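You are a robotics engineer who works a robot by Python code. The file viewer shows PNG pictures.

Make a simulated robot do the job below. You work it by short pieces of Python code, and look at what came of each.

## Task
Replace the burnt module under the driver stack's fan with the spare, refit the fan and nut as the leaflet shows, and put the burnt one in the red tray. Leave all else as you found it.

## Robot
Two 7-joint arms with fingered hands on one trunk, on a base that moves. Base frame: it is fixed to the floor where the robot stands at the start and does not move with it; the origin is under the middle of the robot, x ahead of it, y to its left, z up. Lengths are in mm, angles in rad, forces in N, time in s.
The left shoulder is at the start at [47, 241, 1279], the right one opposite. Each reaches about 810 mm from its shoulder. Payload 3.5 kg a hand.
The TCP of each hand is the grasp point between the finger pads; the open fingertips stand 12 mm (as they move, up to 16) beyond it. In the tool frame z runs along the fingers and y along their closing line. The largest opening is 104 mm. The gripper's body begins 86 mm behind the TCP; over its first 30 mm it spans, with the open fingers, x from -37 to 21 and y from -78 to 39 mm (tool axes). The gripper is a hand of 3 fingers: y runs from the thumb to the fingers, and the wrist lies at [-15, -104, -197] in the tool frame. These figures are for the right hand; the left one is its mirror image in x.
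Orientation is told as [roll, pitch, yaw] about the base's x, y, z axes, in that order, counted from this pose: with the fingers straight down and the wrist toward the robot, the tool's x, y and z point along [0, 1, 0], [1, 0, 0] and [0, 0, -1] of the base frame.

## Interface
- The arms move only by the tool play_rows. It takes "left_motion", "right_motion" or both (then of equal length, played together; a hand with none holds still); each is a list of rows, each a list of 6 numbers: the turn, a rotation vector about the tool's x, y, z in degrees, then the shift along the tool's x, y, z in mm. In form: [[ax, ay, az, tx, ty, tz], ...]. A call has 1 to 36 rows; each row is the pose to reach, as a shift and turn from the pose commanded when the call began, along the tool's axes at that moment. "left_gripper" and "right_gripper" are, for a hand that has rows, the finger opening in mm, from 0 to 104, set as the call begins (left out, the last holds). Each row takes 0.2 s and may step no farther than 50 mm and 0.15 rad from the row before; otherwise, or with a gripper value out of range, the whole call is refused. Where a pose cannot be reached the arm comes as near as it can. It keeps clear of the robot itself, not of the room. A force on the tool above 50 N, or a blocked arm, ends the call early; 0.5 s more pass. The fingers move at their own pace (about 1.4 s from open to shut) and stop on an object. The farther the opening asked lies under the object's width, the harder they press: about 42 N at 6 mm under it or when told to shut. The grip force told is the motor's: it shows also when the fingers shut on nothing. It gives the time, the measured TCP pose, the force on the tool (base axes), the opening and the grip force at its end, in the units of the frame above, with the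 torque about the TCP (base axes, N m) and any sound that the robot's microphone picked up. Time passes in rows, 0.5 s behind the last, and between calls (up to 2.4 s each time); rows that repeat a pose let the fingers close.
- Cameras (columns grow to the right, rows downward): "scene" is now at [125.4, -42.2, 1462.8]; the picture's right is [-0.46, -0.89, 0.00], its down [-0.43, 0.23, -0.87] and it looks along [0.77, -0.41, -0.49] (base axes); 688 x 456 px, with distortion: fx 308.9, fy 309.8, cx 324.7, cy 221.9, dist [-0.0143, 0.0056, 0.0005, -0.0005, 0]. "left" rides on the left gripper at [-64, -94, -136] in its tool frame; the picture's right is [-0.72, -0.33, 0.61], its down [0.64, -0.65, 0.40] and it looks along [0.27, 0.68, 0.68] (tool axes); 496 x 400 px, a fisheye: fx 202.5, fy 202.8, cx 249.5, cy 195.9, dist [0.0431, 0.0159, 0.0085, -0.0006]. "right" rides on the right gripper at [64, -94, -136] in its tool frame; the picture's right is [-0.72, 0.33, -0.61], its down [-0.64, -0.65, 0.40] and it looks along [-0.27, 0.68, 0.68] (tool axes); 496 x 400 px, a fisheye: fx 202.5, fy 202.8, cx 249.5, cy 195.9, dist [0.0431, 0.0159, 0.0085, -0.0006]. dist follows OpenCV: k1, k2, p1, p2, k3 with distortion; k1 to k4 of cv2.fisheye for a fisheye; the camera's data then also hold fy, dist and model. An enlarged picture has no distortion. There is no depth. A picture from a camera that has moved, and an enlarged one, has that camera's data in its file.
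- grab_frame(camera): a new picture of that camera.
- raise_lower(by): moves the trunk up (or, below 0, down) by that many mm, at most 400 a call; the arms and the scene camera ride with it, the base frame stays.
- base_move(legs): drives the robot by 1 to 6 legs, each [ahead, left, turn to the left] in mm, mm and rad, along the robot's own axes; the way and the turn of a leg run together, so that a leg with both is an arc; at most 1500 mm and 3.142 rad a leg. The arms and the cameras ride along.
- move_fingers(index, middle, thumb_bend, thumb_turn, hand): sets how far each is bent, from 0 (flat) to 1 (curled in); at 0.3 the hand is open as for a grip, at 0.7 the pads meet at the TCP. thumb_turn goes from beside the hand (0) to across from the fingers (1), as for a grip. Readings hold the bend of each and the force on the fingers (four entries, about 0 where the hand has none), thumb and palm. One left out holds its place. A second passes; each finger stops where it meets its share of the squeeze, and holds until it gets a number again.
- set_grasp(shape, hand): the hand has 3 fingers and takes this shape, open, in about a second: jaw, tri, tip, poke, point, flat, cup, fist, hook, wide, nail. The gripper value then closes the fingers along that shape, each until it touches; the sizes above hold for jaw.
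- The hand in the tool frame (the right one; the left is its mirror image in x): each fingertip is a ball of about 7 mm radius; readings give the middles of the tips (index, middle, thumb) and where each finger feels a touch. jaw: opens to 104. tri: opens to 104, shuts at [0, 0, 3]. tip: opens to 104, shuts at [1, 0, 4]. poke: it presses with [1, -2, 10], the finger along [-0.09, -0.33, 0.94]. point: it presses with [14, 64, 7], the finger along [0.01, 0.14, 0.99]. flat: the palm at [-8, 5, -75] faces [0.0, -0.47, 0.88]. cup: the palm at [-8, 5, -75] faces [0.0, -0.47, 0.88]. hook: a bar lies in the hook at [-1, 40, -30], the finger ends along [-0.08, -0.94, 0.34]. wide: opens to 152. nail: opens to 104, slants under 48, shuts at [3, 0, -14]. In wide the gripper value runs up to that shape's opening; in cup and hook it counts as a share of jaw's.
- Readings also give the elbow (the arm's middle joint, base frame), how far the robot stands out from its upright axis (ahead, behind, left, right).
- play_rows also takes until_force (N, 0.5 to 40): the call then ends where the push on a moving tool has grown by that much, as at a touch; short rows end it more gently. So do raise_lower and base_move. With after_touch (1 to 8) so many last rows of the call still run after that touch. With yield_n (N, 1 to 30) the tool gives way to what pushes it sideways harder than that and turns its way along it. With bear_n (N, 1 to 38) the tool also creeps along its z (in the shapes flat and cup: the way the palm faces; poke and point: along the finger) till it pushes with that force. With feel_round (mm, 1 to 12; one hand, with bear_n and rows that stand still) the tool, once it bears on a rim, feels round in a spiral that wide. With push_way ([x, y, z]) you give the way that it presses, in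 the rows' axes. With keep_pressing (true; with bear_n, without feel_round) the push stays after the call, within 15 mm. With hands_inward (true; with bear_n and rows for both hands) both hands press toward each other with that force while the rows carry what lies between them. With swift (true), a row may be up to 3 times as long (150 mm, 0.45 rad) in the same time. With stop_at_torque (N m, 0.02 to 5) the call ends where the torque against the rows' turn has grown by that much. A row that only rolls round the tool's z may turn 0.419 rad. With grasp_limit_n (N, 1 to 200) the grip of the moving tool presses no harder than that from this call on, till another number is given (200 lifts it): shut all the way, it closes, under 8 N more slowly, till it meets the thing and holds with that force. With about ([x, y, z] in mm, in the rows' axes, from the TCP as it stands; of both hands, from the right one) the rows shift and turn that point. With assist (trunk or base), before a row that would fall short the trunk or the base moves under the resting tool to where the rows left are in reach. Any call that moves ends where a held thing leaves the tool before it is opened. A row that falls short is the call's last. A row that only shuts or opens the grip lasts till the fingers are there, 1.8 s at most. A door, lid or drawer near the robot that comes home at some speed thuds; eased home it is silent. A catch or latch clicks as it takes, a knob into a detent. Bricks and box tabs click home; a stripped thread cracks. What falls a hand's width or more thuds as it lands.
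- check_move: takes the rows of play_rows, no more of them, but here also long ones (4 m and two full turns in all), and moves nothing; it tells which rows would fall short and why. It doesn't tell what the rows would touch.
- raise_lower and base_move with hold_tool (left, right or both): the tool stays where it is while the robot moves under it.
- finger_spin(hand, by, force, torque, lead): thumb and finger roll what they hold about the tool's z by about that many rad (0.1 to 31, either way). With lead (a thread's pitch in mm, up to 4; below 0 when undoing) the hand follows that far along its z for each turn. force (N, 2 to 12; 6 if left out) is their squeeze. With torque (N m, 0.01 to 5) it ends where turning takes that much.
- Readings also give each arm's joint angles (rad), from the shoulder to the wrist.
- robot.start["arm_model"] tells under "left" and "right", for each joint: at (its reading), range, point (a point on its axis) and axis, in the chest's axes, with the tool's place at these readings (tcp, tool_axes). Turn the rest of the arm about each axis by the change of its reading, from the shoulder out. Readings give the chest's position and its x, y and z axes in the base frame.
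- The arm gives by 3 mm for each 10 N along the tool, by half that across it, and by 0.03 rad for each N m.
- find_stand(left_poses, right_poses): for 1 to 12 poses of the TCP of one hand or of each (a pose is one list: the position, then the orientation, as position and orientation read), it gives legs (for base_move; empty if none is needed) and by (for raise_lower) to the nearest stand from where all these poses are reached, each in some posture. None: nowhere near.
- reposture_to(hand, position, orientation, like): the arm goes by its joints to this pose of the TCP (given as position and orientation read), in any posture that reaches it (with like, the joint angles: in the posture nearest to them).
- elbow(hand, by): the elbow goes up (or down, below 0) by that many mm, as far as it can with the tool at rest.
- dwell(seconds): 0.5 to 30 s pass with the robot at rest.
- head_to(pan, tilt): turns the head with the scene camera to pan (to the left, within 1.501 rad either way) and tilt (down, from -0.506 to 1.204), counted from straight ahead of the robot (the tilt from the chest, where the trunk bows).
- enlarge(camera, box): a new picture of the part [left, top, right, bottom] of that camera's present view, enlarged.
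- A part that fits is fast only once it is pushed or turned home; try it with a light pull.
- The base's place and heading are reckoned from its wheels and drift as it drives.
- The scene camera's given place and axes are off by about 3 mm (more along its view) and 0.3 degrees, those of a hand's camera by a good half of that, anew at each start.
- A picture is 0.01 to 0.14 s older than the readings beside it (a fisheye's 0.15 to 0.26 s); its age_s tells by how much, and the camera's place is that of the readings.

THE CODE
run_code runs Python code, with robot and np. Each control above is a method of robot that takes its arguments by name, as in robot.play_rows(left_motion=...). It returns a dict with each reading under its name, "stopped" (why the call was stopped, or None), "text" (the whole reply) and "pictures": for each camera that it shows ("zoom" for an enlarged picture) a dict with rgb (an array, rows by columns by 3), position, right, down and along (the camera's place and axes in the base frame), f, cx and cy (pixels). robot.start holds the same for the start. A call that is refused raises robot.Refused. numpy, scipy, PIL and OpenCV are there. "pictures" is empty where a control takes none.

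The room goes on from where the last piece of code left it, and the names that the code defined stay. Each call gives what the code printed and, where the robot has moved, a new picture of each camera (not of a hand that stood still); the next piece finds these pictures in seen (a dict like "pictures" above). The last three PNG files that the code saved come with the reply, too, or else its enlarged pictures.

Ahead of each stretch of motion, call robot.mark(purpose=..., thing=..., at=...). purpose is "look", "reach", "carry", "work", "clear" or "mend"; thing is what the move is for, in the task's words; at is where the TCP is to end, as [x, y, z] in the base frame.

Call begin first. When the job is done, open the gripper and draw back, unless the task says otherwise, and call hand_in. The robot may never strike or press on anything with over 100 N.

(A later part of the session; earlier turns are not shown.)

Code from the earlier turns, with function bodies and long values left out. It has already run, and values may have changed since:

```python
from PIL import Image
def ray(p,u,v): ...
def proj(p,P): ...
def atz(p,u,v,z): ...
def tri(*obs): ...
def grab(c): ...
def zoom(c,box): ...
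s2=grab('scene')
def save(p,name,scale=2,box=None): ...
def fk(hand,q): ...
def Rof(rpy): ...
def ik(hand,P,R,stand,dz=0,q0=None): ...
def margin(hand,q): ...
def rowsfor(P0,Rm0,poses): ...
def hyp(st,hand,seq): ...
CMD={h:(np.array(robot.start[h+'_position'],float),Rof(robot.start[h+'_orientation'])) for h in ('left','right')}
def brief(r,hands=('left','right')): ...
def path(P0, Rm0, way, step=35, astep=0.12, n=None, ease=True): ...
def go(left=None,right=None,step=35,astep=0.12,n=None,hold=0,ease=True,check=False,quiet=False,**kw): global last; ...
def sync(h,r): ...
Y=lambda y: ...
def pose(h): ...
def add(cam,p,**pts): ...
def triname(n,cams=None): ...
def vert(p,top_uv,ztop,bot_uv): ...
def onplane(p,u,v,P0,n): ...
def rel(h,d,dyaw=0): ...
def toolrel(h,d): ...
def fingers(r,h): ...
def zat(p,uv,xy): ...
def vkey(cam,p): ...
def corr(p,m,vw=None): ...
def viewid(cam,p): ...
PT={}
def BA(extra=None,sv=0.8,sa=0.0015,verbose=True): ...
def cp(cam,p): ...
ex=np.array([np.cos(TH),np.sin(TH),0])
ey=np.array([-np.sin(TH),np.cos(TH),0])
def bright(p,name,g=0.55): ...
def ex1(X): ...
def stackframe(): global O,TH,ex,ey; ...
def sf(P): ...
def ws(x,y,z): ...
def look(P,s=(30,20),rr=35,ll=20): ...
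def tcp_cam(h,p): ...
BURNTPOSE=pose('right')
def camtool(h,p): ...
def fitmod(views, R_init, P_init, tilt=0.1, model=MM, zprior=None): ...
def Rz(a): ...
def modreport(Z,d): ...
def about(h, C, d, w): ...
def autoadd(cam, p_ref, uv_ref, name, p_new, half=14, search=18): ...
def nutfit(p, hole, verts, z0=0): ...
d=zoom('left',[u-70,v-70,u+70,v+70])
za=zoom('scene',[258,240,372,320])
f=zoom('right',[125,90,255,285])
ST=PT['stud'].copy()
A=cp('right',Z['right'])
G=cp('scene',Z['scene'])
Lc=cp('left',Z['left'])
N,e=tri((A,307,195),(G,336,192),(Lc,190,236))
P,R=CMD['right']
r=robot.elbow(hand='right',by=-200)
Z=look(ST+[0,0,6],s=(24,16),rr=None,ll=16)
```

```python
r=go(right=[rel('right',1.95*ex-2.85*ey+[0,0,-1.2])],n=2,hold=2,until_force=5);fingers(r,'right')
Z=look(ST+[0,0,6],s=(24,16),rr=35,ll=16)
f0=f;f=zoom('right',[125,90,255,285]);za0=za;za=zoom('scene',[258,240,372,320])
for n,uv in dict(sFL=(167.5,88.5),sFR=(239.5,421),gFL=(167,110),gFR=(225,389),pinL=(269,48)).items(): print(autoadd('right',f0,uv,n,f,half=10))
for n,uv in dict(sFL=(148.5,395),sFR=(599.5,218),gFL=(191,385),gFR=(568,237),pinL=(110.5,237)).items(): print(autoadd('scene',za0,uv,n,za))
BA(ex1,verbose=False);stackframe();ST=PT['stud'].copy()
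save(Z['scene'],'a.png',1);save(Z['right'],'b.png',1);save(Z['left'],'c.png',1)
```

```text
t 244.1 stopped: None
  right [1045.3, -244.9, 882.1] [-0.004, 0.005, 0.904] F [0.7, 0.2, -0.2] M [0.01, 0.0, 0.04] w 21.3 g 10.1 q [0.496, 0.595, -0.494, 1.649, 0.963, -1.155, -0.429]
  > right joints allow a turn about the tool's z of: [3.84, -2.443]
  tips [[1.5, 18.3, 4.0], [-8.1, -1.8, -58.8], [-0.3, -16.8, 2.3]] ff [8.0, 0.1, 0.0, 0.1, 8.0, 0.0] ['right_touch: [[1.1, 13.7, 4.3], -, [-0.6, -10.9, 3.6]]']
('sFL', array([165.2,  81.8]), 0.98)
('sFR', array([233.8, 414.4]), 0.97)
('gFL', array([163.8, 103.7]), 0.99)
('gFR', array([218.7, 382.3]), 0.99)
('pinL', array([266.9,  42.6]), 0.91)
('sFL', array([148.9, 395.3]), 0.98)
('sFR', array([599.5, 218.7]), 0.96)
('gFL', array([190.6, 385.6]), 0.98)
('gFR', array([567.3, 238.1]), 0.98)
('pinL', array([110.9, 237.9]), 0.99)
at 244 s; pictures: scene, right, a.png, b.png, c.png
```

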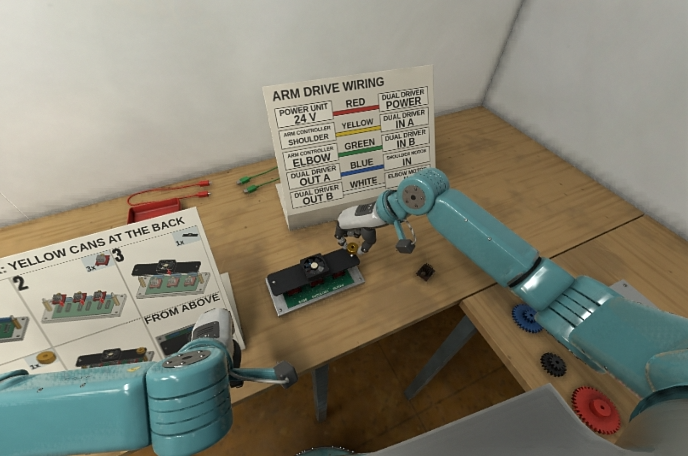

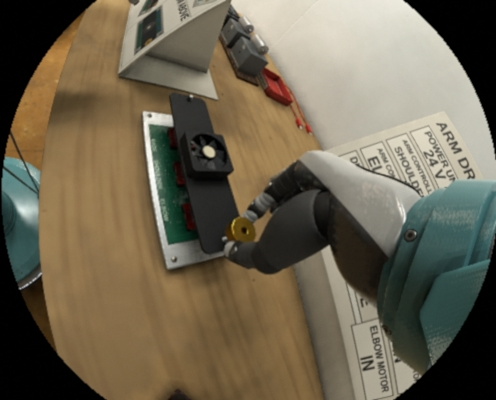

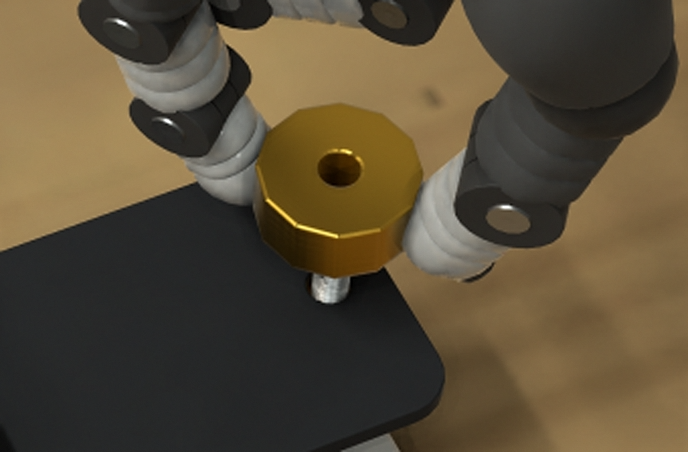

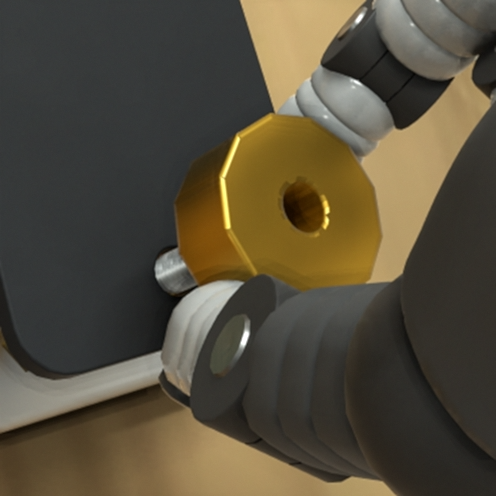

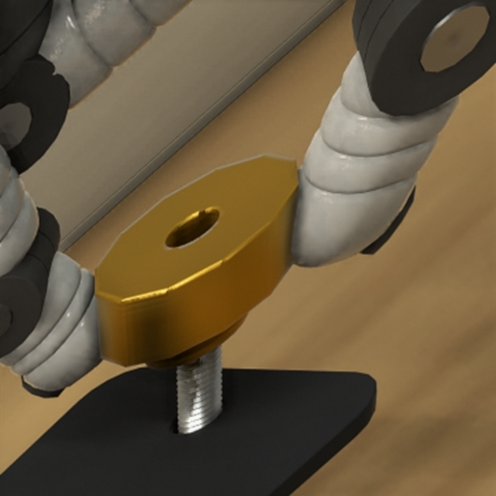

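```python
A=cp('right',Z['right']);G=cp('scene',Z['scene']);Lc=cp('left',Z['left'])
N,e=tri((A,306,206),(G,341,167),(Lc,192.5,227));print('nut top',sf(N),e,'stud',sf(ST))
print('stud base',tri((A,173,271),(G,329,288),(Lc,200,424)),ST)
dxy=np.r_[(ST-N)[:2],0];print(dxy)
if np.linalg.norm(dxy)<1.5:
    P,R=CMD['right']
    r=go(right=[(P+dxy+[0,0,-1],R),(P+dxy+[0,0,-13],R)],step=1.5,ease=False,until_force=4);fingers(r,'right')
    Z=look(ST+[0,0,2],s=(24,16),rr=35,ll=16)
```

```text
nut top [ 2.100e-01 -9.108e+01  8.872e+02] [0.4, 0.4, 0.2] stud [-2.0000e-02 -9.1760e+01  8.6857e+02]
stud base (array([1043.6, -243.2,  854.4]), [0.3, 0.5, 0.3]) [1043.38261868 -243.40262307  868.57067729]
[-0.11738132 -0.70262307  0.        ]
t 246.8 stopped: stopped in row 9 (right hand): the force on the tool changed by as much as was asked; the commanded pose now lies on the row's line, as far along as the tool got
  right [1045.9, -244.6, 872.5] [-0.004, 0.005, 0.904] F [-1.4, 0.3, 0.7] M [0.0, 0.02, -0.01] w 21.4 g 9.9 q [0.487, 0.586, -0.497, 1.62, 0.962, -1.129, -0.452]
  > right joints allow a turn about the tool's z of: [3.665, -1.745]
  > stopped in row 9 (right hand): the force on the tool changed by as much as was asked; the commanded pose now lies on the row's line, as far along as the tool got
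  tips [[0.8, 17.7, 4.6], [-8.1, -1.8, -58.8], [0.6, -17.5, 2.6]] ff [8.3, 0.1, 0.0, 0.0, 9.0, 0.0] ['right_touch: [[0.5, 12.6, 3.5], -, [1.1, -11.4, 3.8]]']
at 247 s; pictures: scene, right, 349_zoom.png, 351_zoom.png, 353_zoom.png
```

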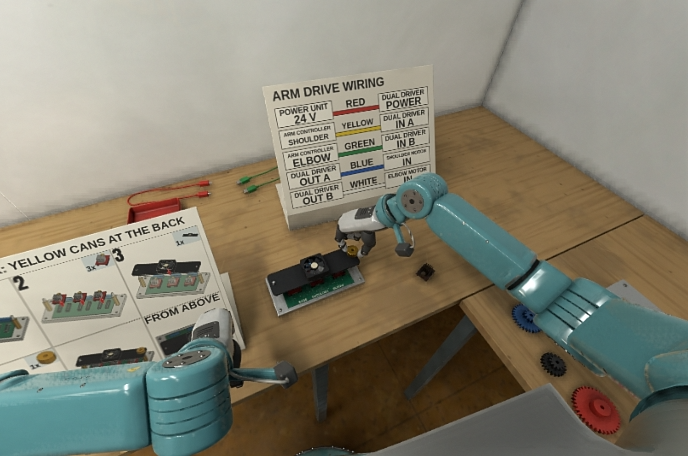

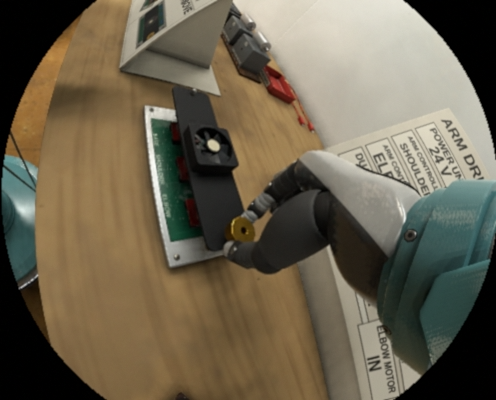

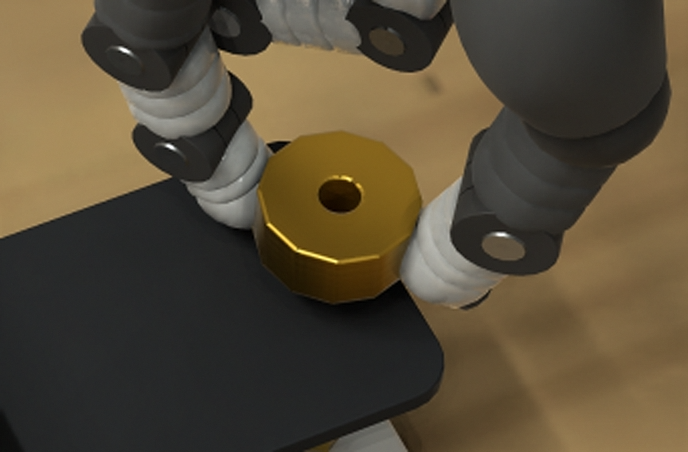

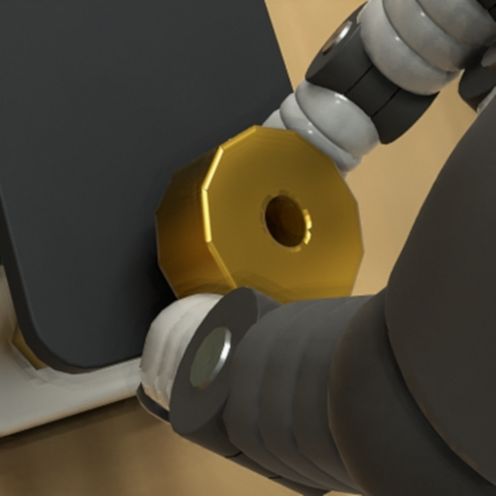

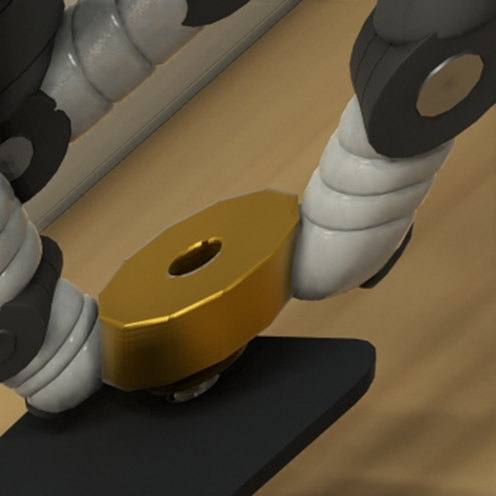

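```python
print(zat(cp('left',Z['left']),(195,256),ST[:2]))
robot.mark(purpose='work',thing='nut',at=[ST[0],ST[1],871])
rows=[[0,0,float(np.degrees(a)),0,0,0] for a in np.linspace(0,1.6,13)[1:]]
r=robot.play_rows(right_motion=rows,bear_n=3,about=[0.8,0.6,0]);last=r;sync('right',r);brief(r,('right',));fingers(r,'right')
Z=look(ST+[0,0,2],s=(None,None),rr=35,ll=16)
```

```text
(876.85, 1.2)
t 249.6 stopped: None
  right [1044.1, -246.0, 871.9] [0.001, -0.002, -0.703] F [-2.6, 1.4, 2.1] M [0.02, -0.01, 0.02] w 22.5 g 10.8 q [0.342, 0.058, -0.374, 1.714, -0.428, -1.632, 1.03]
  > right joints allow a turn about the tool's z of: [2.094, -3.491]
  tips [[-0.2, 15.6, 2.8], [-8.1, -1.8, -58.8], [-0.2, -19.0, 3.2]] ff [6.9, 0.0, 0.0, 0.0, 10.2, 0.0] ['right_touch: [[0.3, 11.0, 3.1], -, [0.2, -13.5, 3.3]]']
at 250 s; pictures: scene, right, 357_zoom.png, 359_zoom.png
```

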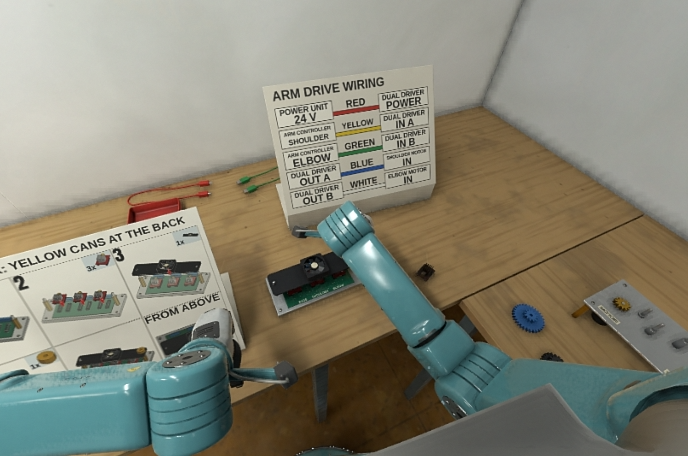

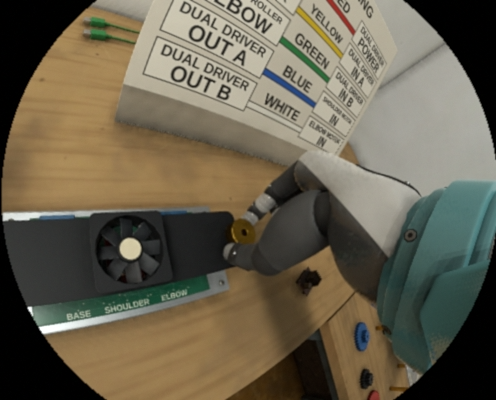

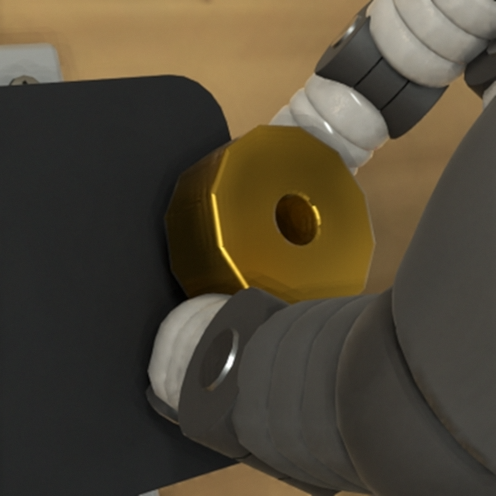

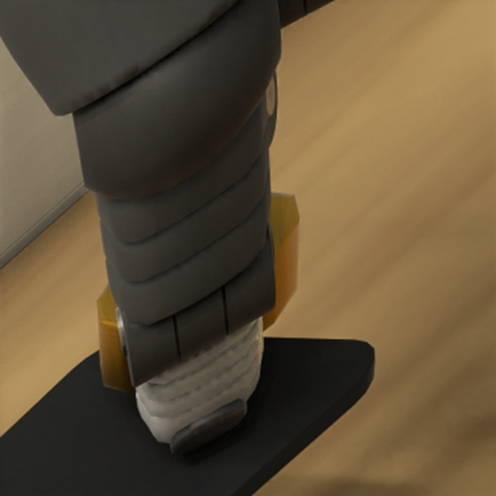

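```python
C=np.array([1043.9,-243.9,874.8])
r=go(right=[rel('right',[0,0,0.3])],n=1,hold=1,right_gripper=36,quiet=True)
r=go(right=[(C,Y(-0.3)),(C,Y(0.8)),(C,Y(1.9))],astep=0.135)
r=robot.finger_spin(hand='right',by=16,lead=1.0,torque=0.15);last=r;sync('right',r);brief(r,('right',));fingers(r,'right')
Z=look(ST+[0,0,2],s=(24,16),rr=35,ll=16)
```

```text
t 256.6 stopped: None
  right [1045.5, -242.6, 873.3] [0.002, 0.005, 1.905] F [1.1, -0.1, -0.2] M [-0.01, 0.01, 0.03] w 37.5 g 0.2 q [0.894, 0.478, -0.773, 1.035, 1.47, -1.518, -1.585]
  > right joints allow a turn about the tool's z of: [4.712, -0.873]
t 305.1 stopped: None
  right [1044.1, -242.9, 872.0] [0.002, 0.005, 1.903] F [-0.6, 0.5, 0.2] M [0.05, -0.01, 0.03] w 29.5 g 0.1 q [0.89, 0.476, -0.773, 1.031, 1.468, -1.515, -1.585]
  > fingers rolled: 16.005
  > strokes: 23
  tips [[8.7, 21.1, 3.8], [-8.3, -3.5, -51.0], [-8.6, -20.8, 3.7]] ff [0.1, 0.0, 0.1, 0.0, 0.1, 0.0] []
at 305 s; pictures: scene, right, 365_zoom.png, 367_zoom.png, 369_zoom.png
```

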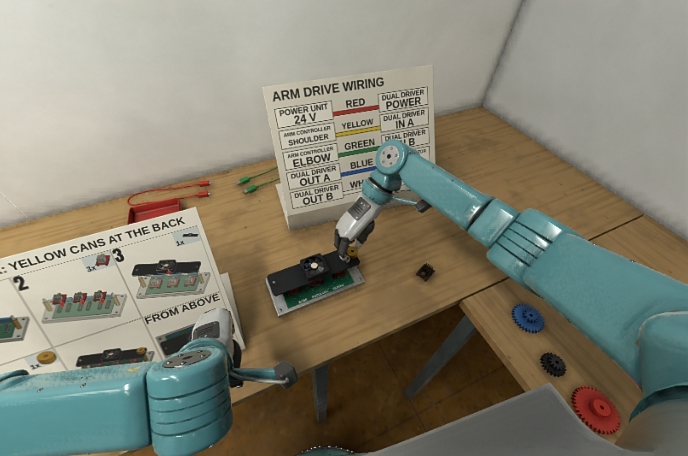

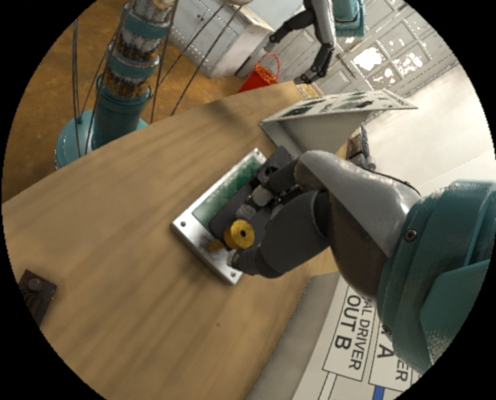

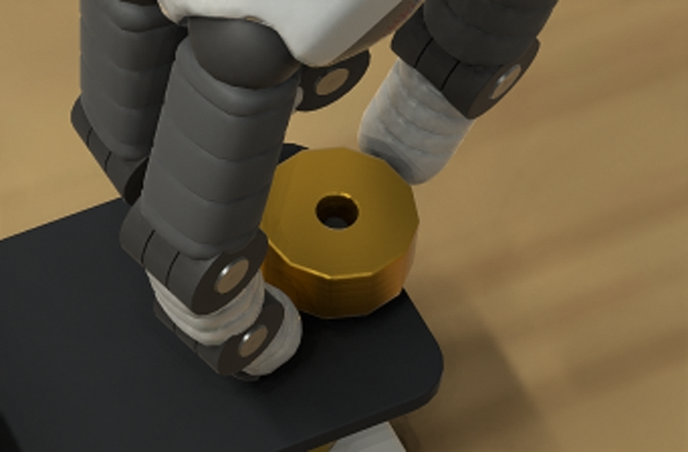

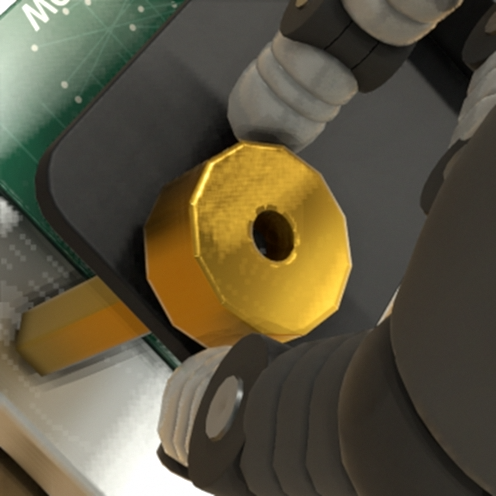

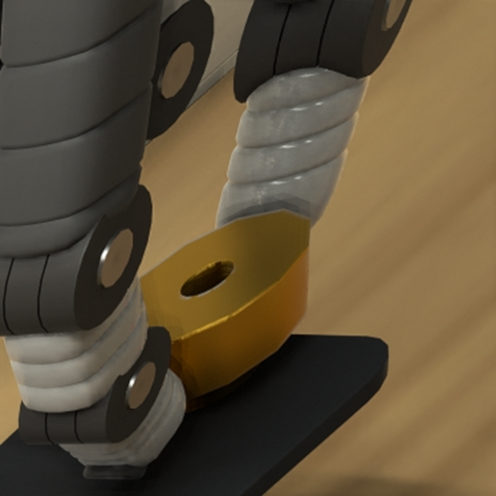

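```python
print(zat(cp('left',Z['left']),(207,279),ST[:2]),PT['nut'])
r=robot.finger_spin(hand='right',by=19,lead=1.0,torque=0.15);last=r;sync('right',r);brief(r,('right',));fingers(r,'right')
Z=look(ST+[0,0,2],s=(24,16),rr=35,ll=16)
```

```text
(872.75, 0.6) [1043.39041703 -243.43752119  872.98559772]
t 351.5 stopped: the twist at the wrist rose to the torque asked for
  right [1036.9, -247.8, 865.9] [-0.023, -0.007, 0.146] F [0.6, 0.6, 0.2] M [-0.01, 0.0, 0.0] w 54.6 g 0.0 q [0.295, 0.429, -0.435, 1.852, 0.209, -1.258, 0.431]
  > fingers rolled: 4.8
  > strokes: 8
  > stopped: the twist at the wrist rose to the torque asked for
  tips [[-0.2, 34.8, 3.6], [-9.0, -3.8, -48.3], [0.4, -36.2, 3.9]] ff [0.5, 0.1, 0.0, 0.0, 0.0, 0.0] ['right_touch: [[0.4, 34.6, 10.5], -, -]']
at 352 s; pictures: scene, right, 373_zoom.png, 375_zoom.png, 377_zoom.png
```

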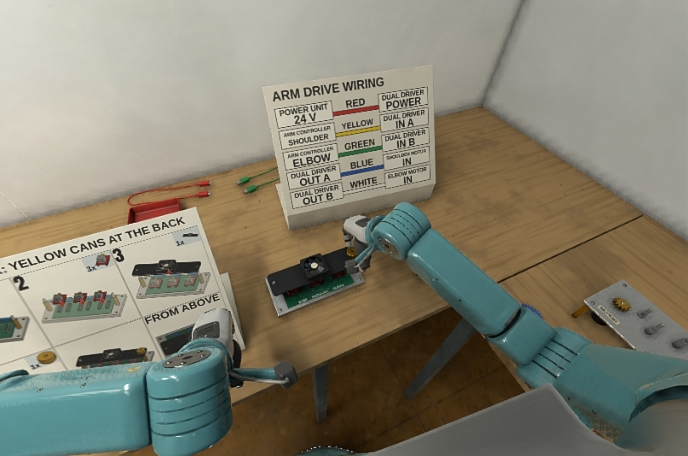

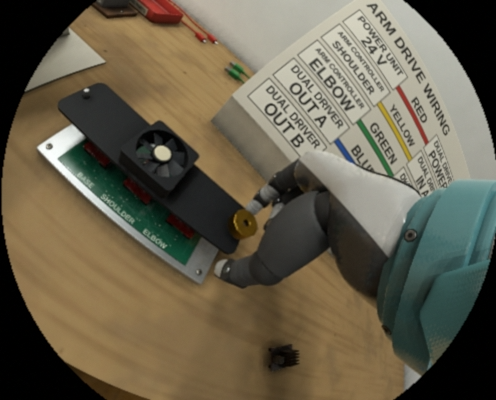

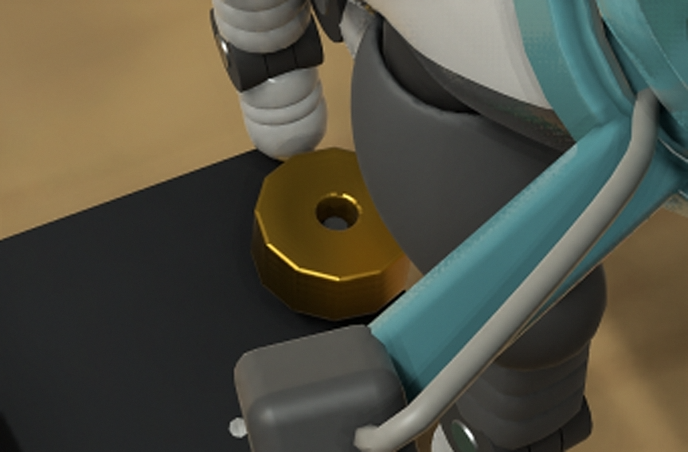

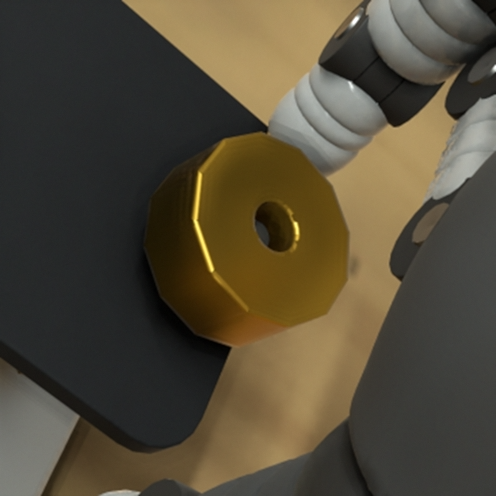

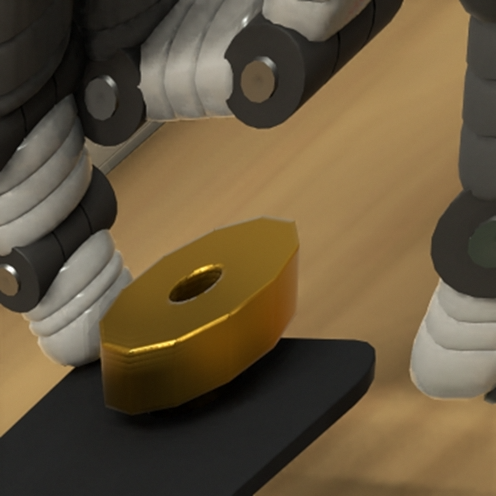

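```python
Lc=cp('left',Z['left']);print(zat(Lc,(196,283),ST[:2]),zat(cp('scene',Z['scene']),(339,211),ST[:2]))
u,v=proj(grab('left'),np.r_[ST[:2],860]);ims=[zoom('left',[u-12,v-12,u+12,v+12]) for i in range(6)]
p=dict(ims[0]);p['rgb']=np.mean([i['rgb'] for i in ims],axis=0)
im=(255*np.clip(p['rgb']/110.,0,1)**0.55).astype(np.uint8);Image.fromarray(im).resize((900,900),Image.BICUBIC).save('a.png')
Lc=cp('left',p)
for z in (855.3,856.5): print(z,[(proj(Lc,np.r_[ST[:2],z]+7.3*np.array([np.cos(a),np.sin(a),0]))*900/496).round() for a in (2.55,2.55-1.2,2.55+1.2)])
```

```text
(872.55, 0.6) (873.05, 2.0)
855.3 [array([360., 687.]), array([234., 701.]), array([489., 586.])]
856.5 [array([360., 670.]), array([233., 684.]), array([490., 569.])]
at 352 s; pictures: a.png
```

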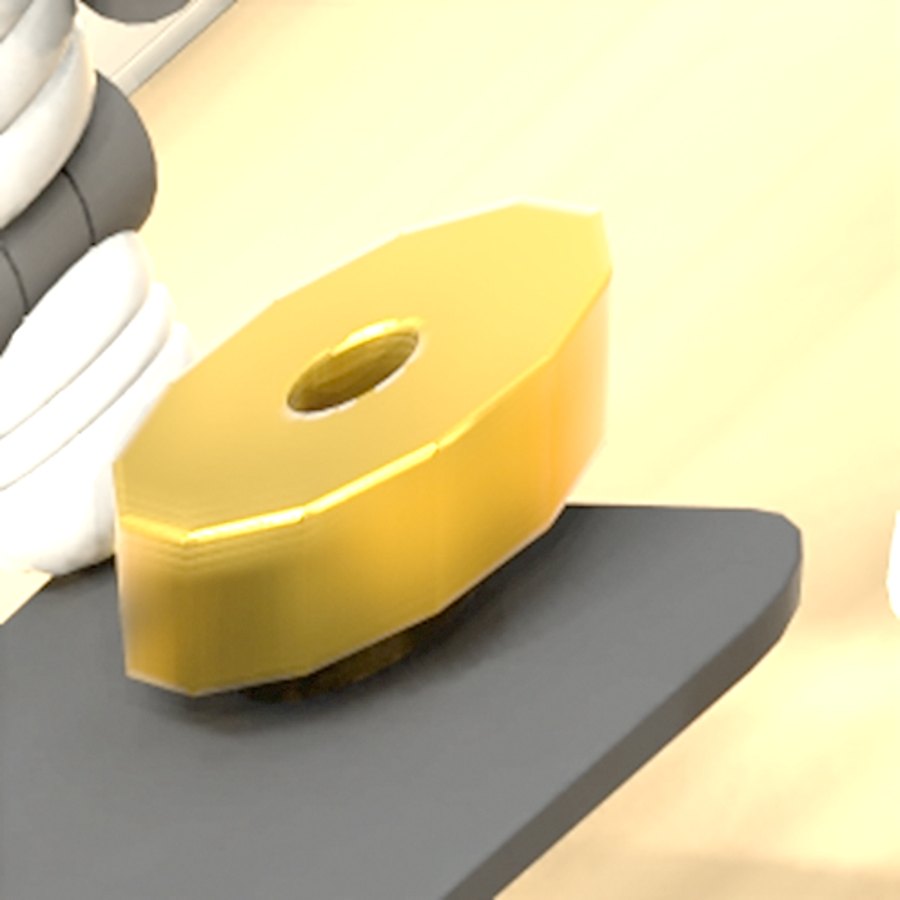

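```python
P,R=CMD['right']
r=go(right=[(P+[1,1,4],Y(0.2)),([1043.9,-243.6,871.5],Y(0.35))],n=4,hold=1,right_gripper=40,until_force=8)
r=go(right=[rel('right',[0,0,0])],n=1,hold=4,right_gripper=14,grasp_limit_n=14);fingers(r,'right');print(r['right_mean force'])
u,v=proj(grab('left'),np.r_[ST[:2],868]);a=zoom('left',[u-14,v-14,u+14,v+14])
rows=[[0,0,float(np.degrees(x)),0,0,0] for x in np.arange(1,19)*0.035]
r=robot.play_rows(right_motion=rows,stop_at_torque=0.15);last=r;sync('right',r);brief(r,('right',));fingers(r,'right')
b=zoom('left',[u-14,v-14,u+14,v+14])
```

```text
t 352.9 stopped: None
  right [1043.6, -243.3, 872.7] [-0.004, 0.002, 0.35] F [0.3, -0.6, -0.1] M [-0.01, -0.01, 0.02] w 39.4 g 0.1 q [0.356, 0.496, -0.45, 1.803, 0.435, -1.19, 0.232]
  > right joints allow a turn about the tool's z of: [3.142, -2.443]
t 354.6 stopped: None
  right [1043.6, -243.0, 872.6] [-0.004, 0.002, 0.35] F [-0.6, 0.6, 0.2] M [0.02, -0.02, -0.01] w 20.7 g 14.2 q [0.356, 0.494, -0.45, 1.803, 0.435, -1.189, 0.23]
  > right joints allow a turn about the tool's z of: [3.142, -2.443]
  tips [[-0.4, 16.5, 3.6], [-9.2, -4.3, -55.3], [-1.0, -17.2, 1.3]] ff [12.2, 0.0, 0.1, 0.1, 11.8, 0.0] ['right_touch: [[0.0, 12.7, 3.5], -, [0.3, -12.2, 1.6]]']
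[0.61, 0.35, -0.02]
t 361.3 stopped: None
  right [1042.1, -251.4, 871.4] [-0.009, 0.002, -0.278] F [-4.4, -9.6, 2.6] M [-0.01, 0.01, 0.12] w 20.6 g 14.4 q [0.307, 0.257, -0.408, 1.824, -0.113, -1.464, 0.75]
  > right joints allow a turn about the tool's z of: [2.443, -2.967]
  tips [[0.0, 14.7, 3.4], [-9.1, -3.4, -58.4], [-0.4, -15.5, 2.1]] ff [8.4, 0.0, 0.0, 0.0, 13.6, 0.1] ['right_touch: [[2.7, 11.4, 3.1], -, [3.2, -11.5, 1.7]]']
at 361 s; pictures: scene, right, 389_zoom.png, 391_zoom.png
```

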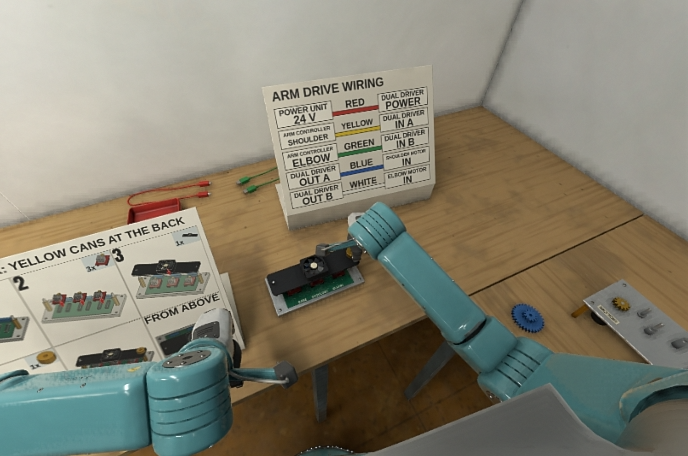

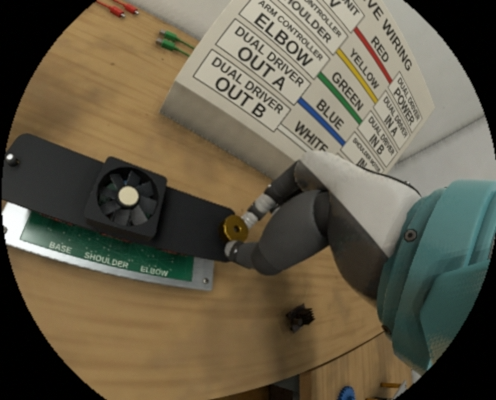

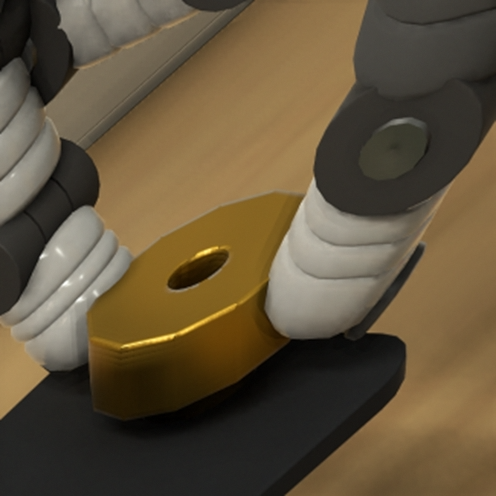

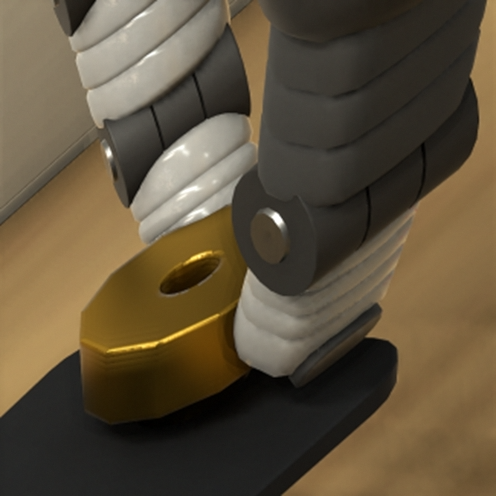

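```python
robot.mark(purpose='clear',thing='nut',at=[1040,-250,905])
r=go(right=[rel('right',[0,2,0.5])],n=1,hold=2,right_gripper=44,quiet=True)
P,R=CMD['right']
r=go(right=[(P+[0,0,32],R),([1025,-285,912],Y(0.2))],step=22,hold=0)
pv=grab('right');u,v=proj(pv,[1290,220,830]);print(u,v)
T1=zoom('right',[u-60,max(v-50,0),u+60,v+50]);T2=zoom('scene',[110,170,230,250])
u,v=proj(pv,[988,-412,820]);zB=zoom('right',[u-25,v-25,u+25,v+25])
```

```text
t 364.5 stopped: None
  right [1025.7, -277.2, 913.9] [0.009, -0.011, 0.201] F [-0.8, 0.2, 0.7] M [0.04, -0.02, -0.02] w 45.0 g 0.0 q [0.272, 0.524, -0.309, 1.997, 0.394, -1.344, 0.34]
  > right joints allow a turn about the tool's z of: [1.745, -3.491]
146.53358569351377 18.934643650650827
at 364 s; pictures: scene, right, 396_zoom.png, 397_zoom.png, 398_zoom.png
```

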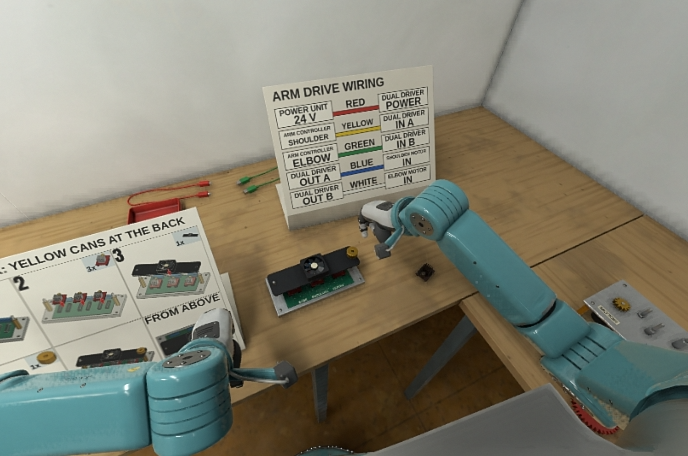

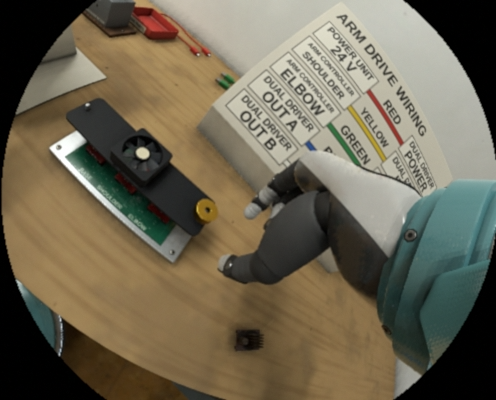

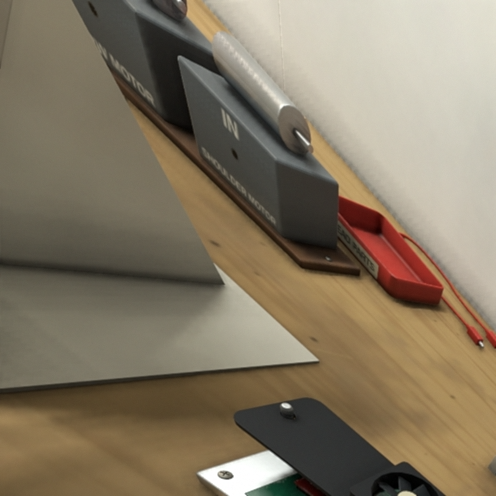

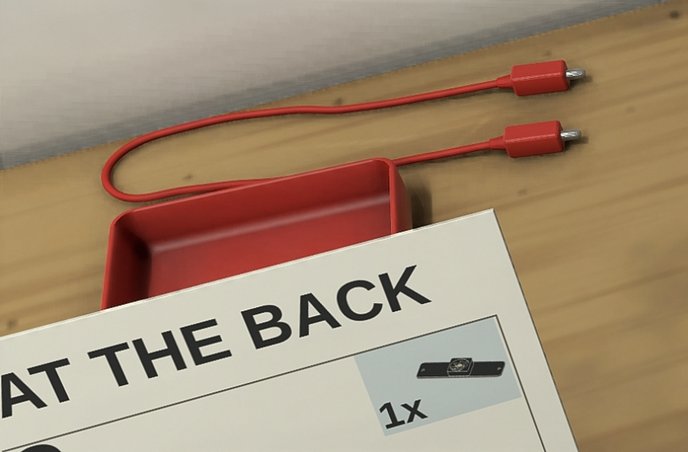

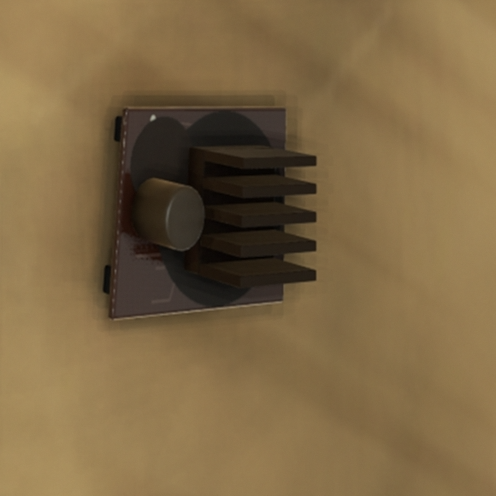

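```python
A=cp('right',T1);G=cp('scene',T2);Bq=cp('right',zB)
print('tray BR',tri((G,392,159),(A,443,289)),'BL',tri((G,114,214),(A,381,214)))
print('tray FR top',atz(A,391,276,829).round(),'bottom',atz(A,393,297,801.5).round())
print('board FR,BR',atz(A,305,269,801.5).round(),atz(A,360,276,801.5).round())
m1=atz(A,281,235,810);m2=atz(A,335,249,810);print('motor bottom',m1.round(),m2.round(),zat(A,(277,159),m1[:2]+[5,3]),zat(A,(337,181),m2[:2]+[-3,3]))
mm=(m1+m2)/2;print('motor can top',zat(A,(296,110),mm[:2]+[0,12]),'shaft',zat(A,(309,150),mm[:2]+[0,-8]))
Lf=cp('left',grab('left'));S_=cp('scene',grab('scene'))
print('leaf TR',tri((G,494,209),(Lf,146,70)),'BR',atz(S_,245,348,801.5).round(),'foot',atz(A,319,360,801.5).round(),'stand',atz(A,225,285,803).round())
print('sign TL',tri((S_,262,87),(cp('scene',s2),353.25,151.75)),'BL',atz(S_,290,229,801.5).round(),'footL',atz(S_,275,186,801.5).round())
print('wall',atz(G,20,165,801.5).round(),atz(G,640,10,801.5).round())
bB=[atz(Bq,*uv,808.5) for uv in [(123,107),(109,317),(283,300),(286,108)]];hB=[atz(Bq,*uv,825.7) for uv in [(243,156),(317,156),(316,281),(240,286)]]
BC=np.mean(hB,axis=0);dd=bB[0]+bB[1]-bB[2]-bB[3];BY=np.arctan2(dd[1],dd[0])-np.pi/2;print(BC,BY,BURNTPOSE[0])
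```

```text
tray BR (array([1353.8,  158.6,  835.1]), [1.9, 1.9]) BL (array([1344.9,  282.6,  836.6]), [1.8, 1.8])
tray FR top [1267.  162.  829.] bottom [1278.  167.  802.]
board FR,BR [1176.  178.  802.] [1250.  192.  802.]
motor bottom [1174.  210.  810.] [1234.  216.  810.] (869.25, 1.0) (869.95, 5.6)
motor can top (899.95, 7.1) shaft (891.05, 3.7)
leaf TR (array([1063.1,   36. , 1063.4]), [0.2, 0.2]) BR [916.  17. 801.] foot [1103.   48.  802.] stand [1079.  127.  803.]
sign TL (array([1359.2, -113.9, 1113.2]), [0.2, 0.2]) BL [1200. -124.  802.] footL [1378. -109.  802.]
wall [1437.  357.  802.] [1487.   44.  802.]
[ 989.35624224 -413.69066842  825.7       ] 0.5580622029676703 [ 987.4 -414.1  823.3]
at 364 s; pictures: none, as the robot has not moved
```

```python
def quad(a,b,c,d,n=14,m=22):
    s=np.linspace(0,1,n)[:,None,None];t=np.linspace(0,1,m)[None,:,None];a,b,c,d=map(np.array,(a,b,c,d))
    return ((a+(b-a)*s)*(1-t)+(d+(c-d)*s)*t).reshape(-1,3)
OB={'leaf':quad((916,17,801),(1063,36,1063),(1002,457,1063),(855,438,801),24,24),
    'sign':quad((1200,-124,802),(1359,-114,1113),(1362,-525,1113),(1203,-535,802),24,20),
    'motor':np.r_[quad((1174,208,870),(1236,214,870),(1195,480,870),(1133,474,870),5,20),quad((1192,205,900),(1218,208,900),(1178,470,900),(1152,467,900),3,20)],
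    'stack':quad(ws(-30,-106,873),ws(30,-106,873),ws(30,106,870),ws(-30,106,870),4,14)}
def segd(pts,a,b):
    d=b-a;t=np.clip((pts-a)@d/(d@d),0,1);return np.min(np.linalg.norm(pts-a-t[:,None]*d,axis=1))
def armclear(Sh,E,P,R):
    W=P+R@[-15,-104,-197];cam=P+R@[64,-94,-136];palm=P+R@[-5,-25,-100]
    caps=[(Sh,E,60),(E,E+0.25*(W-E),56),(E,W,45),(W,W+[0,0,1e-3],64),(W,palm,45),(palm,P+R@[0,25,-50],32),(palm,P+R@[0,-40,-45],28),(P+R@[0,0,-30],P+R@[0,0,5],28),(cam,W,26)]
    return {k:round(min(segd(v,a,b)-r for a,b,r in caps)) for k,v in OB.items()}
def elbows(Sh,W,angs):
    L=np.linalg.norm(W-Sh);l1,l2=303.,280.
    if L>l1+l2-12: return None
    u=(W-Sh)/L;a=(l1*l1-l2*l2+L*L)/(2*L);r=np.sqrt(l1*l1-a*a);rt=np.cross(u,[0,0,1.]);rt/=np.linalg.norm(rt);up=np.cross(rt,u)
    return [Sh+a*u+r*(np.cos(t)*rt+np.sin(t)*up) for t in angs]
res=[]
for cx in (560,590):
  for cy in (-200,-160,-120,-60,0):
    if np.hypot(cx-865,cy+128)<272 or (821-0.154*cy-cx)<235: continue
    for hh in (0.7,0.9,1.1,1.3):
      for dz in (0,-80,-160):
        Sh=np.array([cx+47*np.cos(hh)+241*np.sin(hh),cy+47*np.sin(hh)-241*np.cos(hh),1280+dz])
        for psi in (0.7,1.0,1.3):
          for p in (0,0.2,0.4):
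            P=np.array([1308,205,830.]);R=Rof([0,-p,psi]);W=P+R@[-15,-104,-197]
            Es=elbows(Sh,W,(-1.0,-0.5,0,0.6))
            if Es is None: continue
            cl=[min(armclear(Sh,E,P,R).values()) for E in Es]
            res.append((min(cl),cl,cx,cy,hh,dz,psi,p,round(np.linalg.norm(W-Sh))))
for p in (0,0.2,0.4):
    for x in sorted([x for x in res if x[7]==p],key=lambda x:-x[0])[:7]: print(x)
    print()
```

```text
(45, [45, 45, 45, 45], 590, -200, 1.3, -160, 1.3, 0, 568)
(45, [45, 45, 45, 45], 590, -160, 1.3, -160, 1.3, 0, 546)
(45, [45, 45, 45, 45], 590, -120, 1.1, -160, 1.3, 0, 558)
(45, [45, 45, 45, 45], 590, -120, 1.3, -80, 1.3, 0, 547)
(45, [45, 45, 45, 45], 590, -120, 1.3, -160, 1.3, 0, 527)
(45, [45, 45, 45, 45], 590, -60, 1.1, -160, 1.3, 0, 529)
(43, [43, 45, 45, 45], 560, -120, 1.3, -160, 1.3, 0, 553)

(45, [45, 45, 45, 45], 560, -200, 1.3, -160, 1.3, 0.2, 570)
(45, [45, 45, 45, 45], 560, -160, 1.3, -160, 1.3, 0.2, 551)
(45, [45, 45, 45, 45], 560, -120, 1.1, -160, 1.3, 0.2, 562)
(45, [45, 45, 45, 45], 560, -120, 1.3, -80, 1.3, 0.2, 558)
(45, [45, 45, 45, 45], 560, 0, 0.9, -160, 1.3, 0.2, 550)
(45, [45, 45, 45, 45], 590, -200, 1.3, -80, 1.3, 0.2, 568)
(45, [45, 45, 45, 45], 590, -200, 1.3, -160, 1.3, 0.2, 545)

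(43, [43, 43, 43, 43], 560, -160, 1.1, -160, 1.3, 0.4, 567)
(43, [43, 43, 43, 43], 560, -160, 1.3, -80, 1.3, 0.4, 566)
(43, [43, 43, 43, 43], 560, -120, 1.3, -80, 1.3, 0.4, 552)
(43, [43, 43, 43, 43], 560, -60, 0.9, -160, 1.3, 0.4, 560)
(43, [43, 43, 43, 43], 560, -60, 1.1, -80, 1.3, 0.4, 556)
(43, [43, 43, 43, 43], 560, -60, 1.3, -80, 1.3, 0.4, 536)
(43, [43, 43, 43, 43], 590, -200, 1.1, -160, 1.3, 0.4, 562)
at 364 s; pictures: none, as the robot has not moved
```

```python
CMD['right']=((pose('right')[0]+tcp_cam('right',pv))/2,pose('right')[1]);print(CMD['right'][0])
robot.mark(purpose='reach',thing='burnt module',at=[989.4,-413.7,823.5])
r=go(right=[([995,-395,880],Y(0.5)),([989.4,-413.7,862],Y(BY)),([989.4,-413.7,850],Y(BY))],step=28,right_gripper=33,hold=2)
u,v=proj(grab('right'),[987.5,-410,818]);zB=zoom('right',[u-40,v-40,u+40,v+40]);bright(zB,'a.png',0.6)
```

```text
[1025.25331799 -278.02190634  913.28587866]
t 366.6 stopped: None
  right [989.9, -414.1, 850.9] [-0.003, 0.007, 0.555] F [0.3, 0.1, -0.8] M [0.02, 0.03, 0.0] w 33.1 g 0.0 q [0.033, 0.871, -0.138, 1.721, 1.075, -0.915, -0.384]
  > right joints allow a turn about the tool's z of: [4.189, -2.793]
at 367 s; pictures: scene, right, a.png
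```

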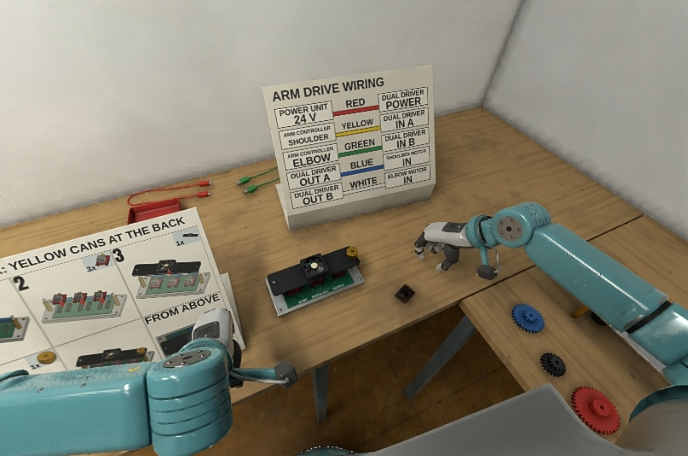

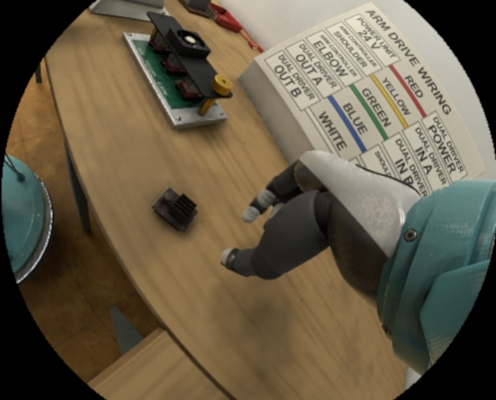

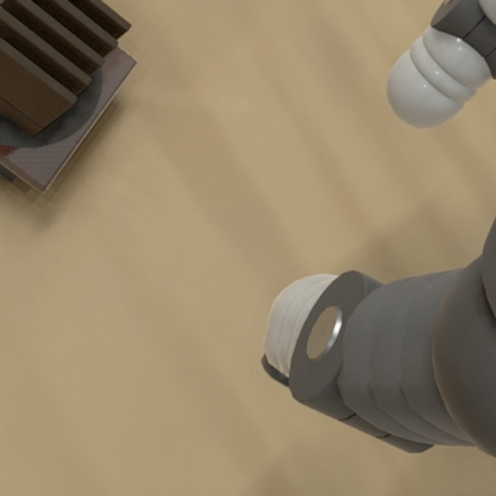

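```python
pr_=grab('right');ps_=grab('scene')
zB=zoom('right',[145,178,205,238]);zS=zoom('scene',[380,277,428,309]);za=zoom('scene',[258,240,372,320])
print(atz(cp('right',pr_),176,208,815),atz(cp('scene',ps_),404,293,815))
bright(zB,'a.png',0.6);bright(zS,'b.png',0.6);save(za,'c.png',1)
```

```text
[ 956.85287608 -363.86597596  815.        ] [ 945.4927437  -336.65084743  815.        ]
at 367 s; pictures: a.png, b.png, c.png
```

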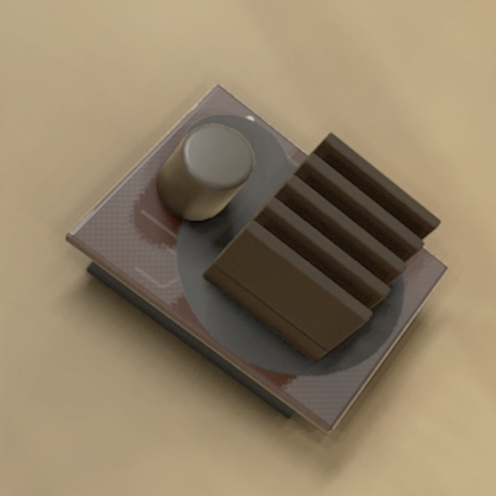

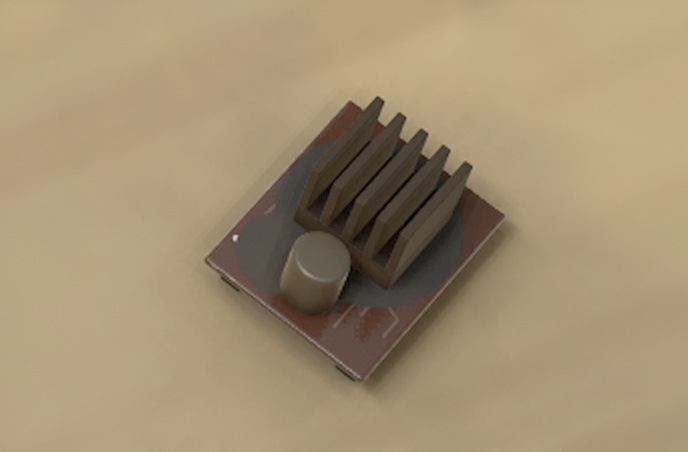

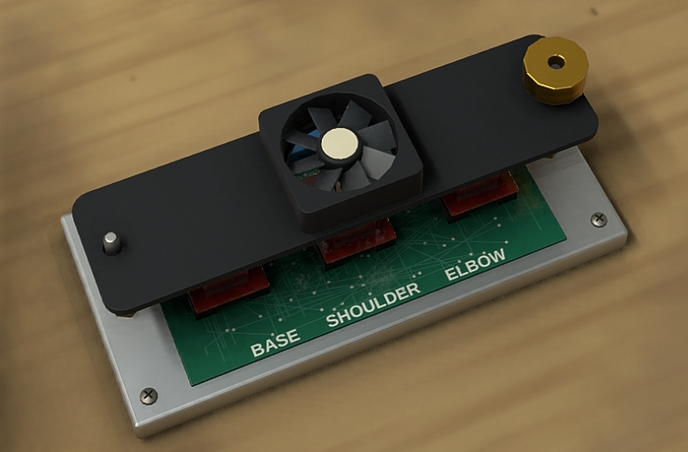

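```python
print(zB['age_s'],zS['age_s'])
A=cp('right',zB);G=cp('scene',zS)
print(tri((A,219,85),(G,205,260)),tri((A,67,238),(G,361,379)),tri((A,330,430),(G,505,216)))
print([atz(A,*uv,808.5).round(1) for uv in [(219,85),(67,238),(330,430),(448,266)]])
print([atz(G,*uv,808.5).round(1) for uv in [(205,260),(361,379),(505,216),(350,101)]])
r=robot.dwell(seconds=1.0);last=r;brief(r,('right',))
pr_=grab('right');ps_=grab('scene');save(pr_,'a.png',1.5);save(ps_,'b.png',1.5)
```

```text
0.209 0.046
(array([ 969.3, -328.4,  778.2]), [6.7, 6.7]) (array([ 943.3, -345.4,  773.6]), [5.1, 5.1]) (array([ 968.3, -384.1,  769.5]), [6.5, 6.5])
[array([ 961.8, -339.2,  808.5]), array([ 936.4, -354.7,  808.5]), array([ 957.1, -388.2,  808.5]), array([ 982.5, -372.6,  808.5])]
[array([ 948.2, -315.7,  808.5]), array([ 923.4, -331.2,  808.5]), array([ 943.8, -365. ,  808.5]), array([ 969. , -349.5,  808.5])]
t 367.9 stopped: None
  right [990.0, -414.0, 851.0] [-0.003, 0.007, 0.555] F [0.5, -0.7, 0.8] M [0.0, -0.01, 0.02] w 33.1 g 0.0 q [0.033, 0.871, -0.138, 1.723, 1.073, -0.915, -0.38]
at 368 s; pictures: scene, a.png, b.png
```

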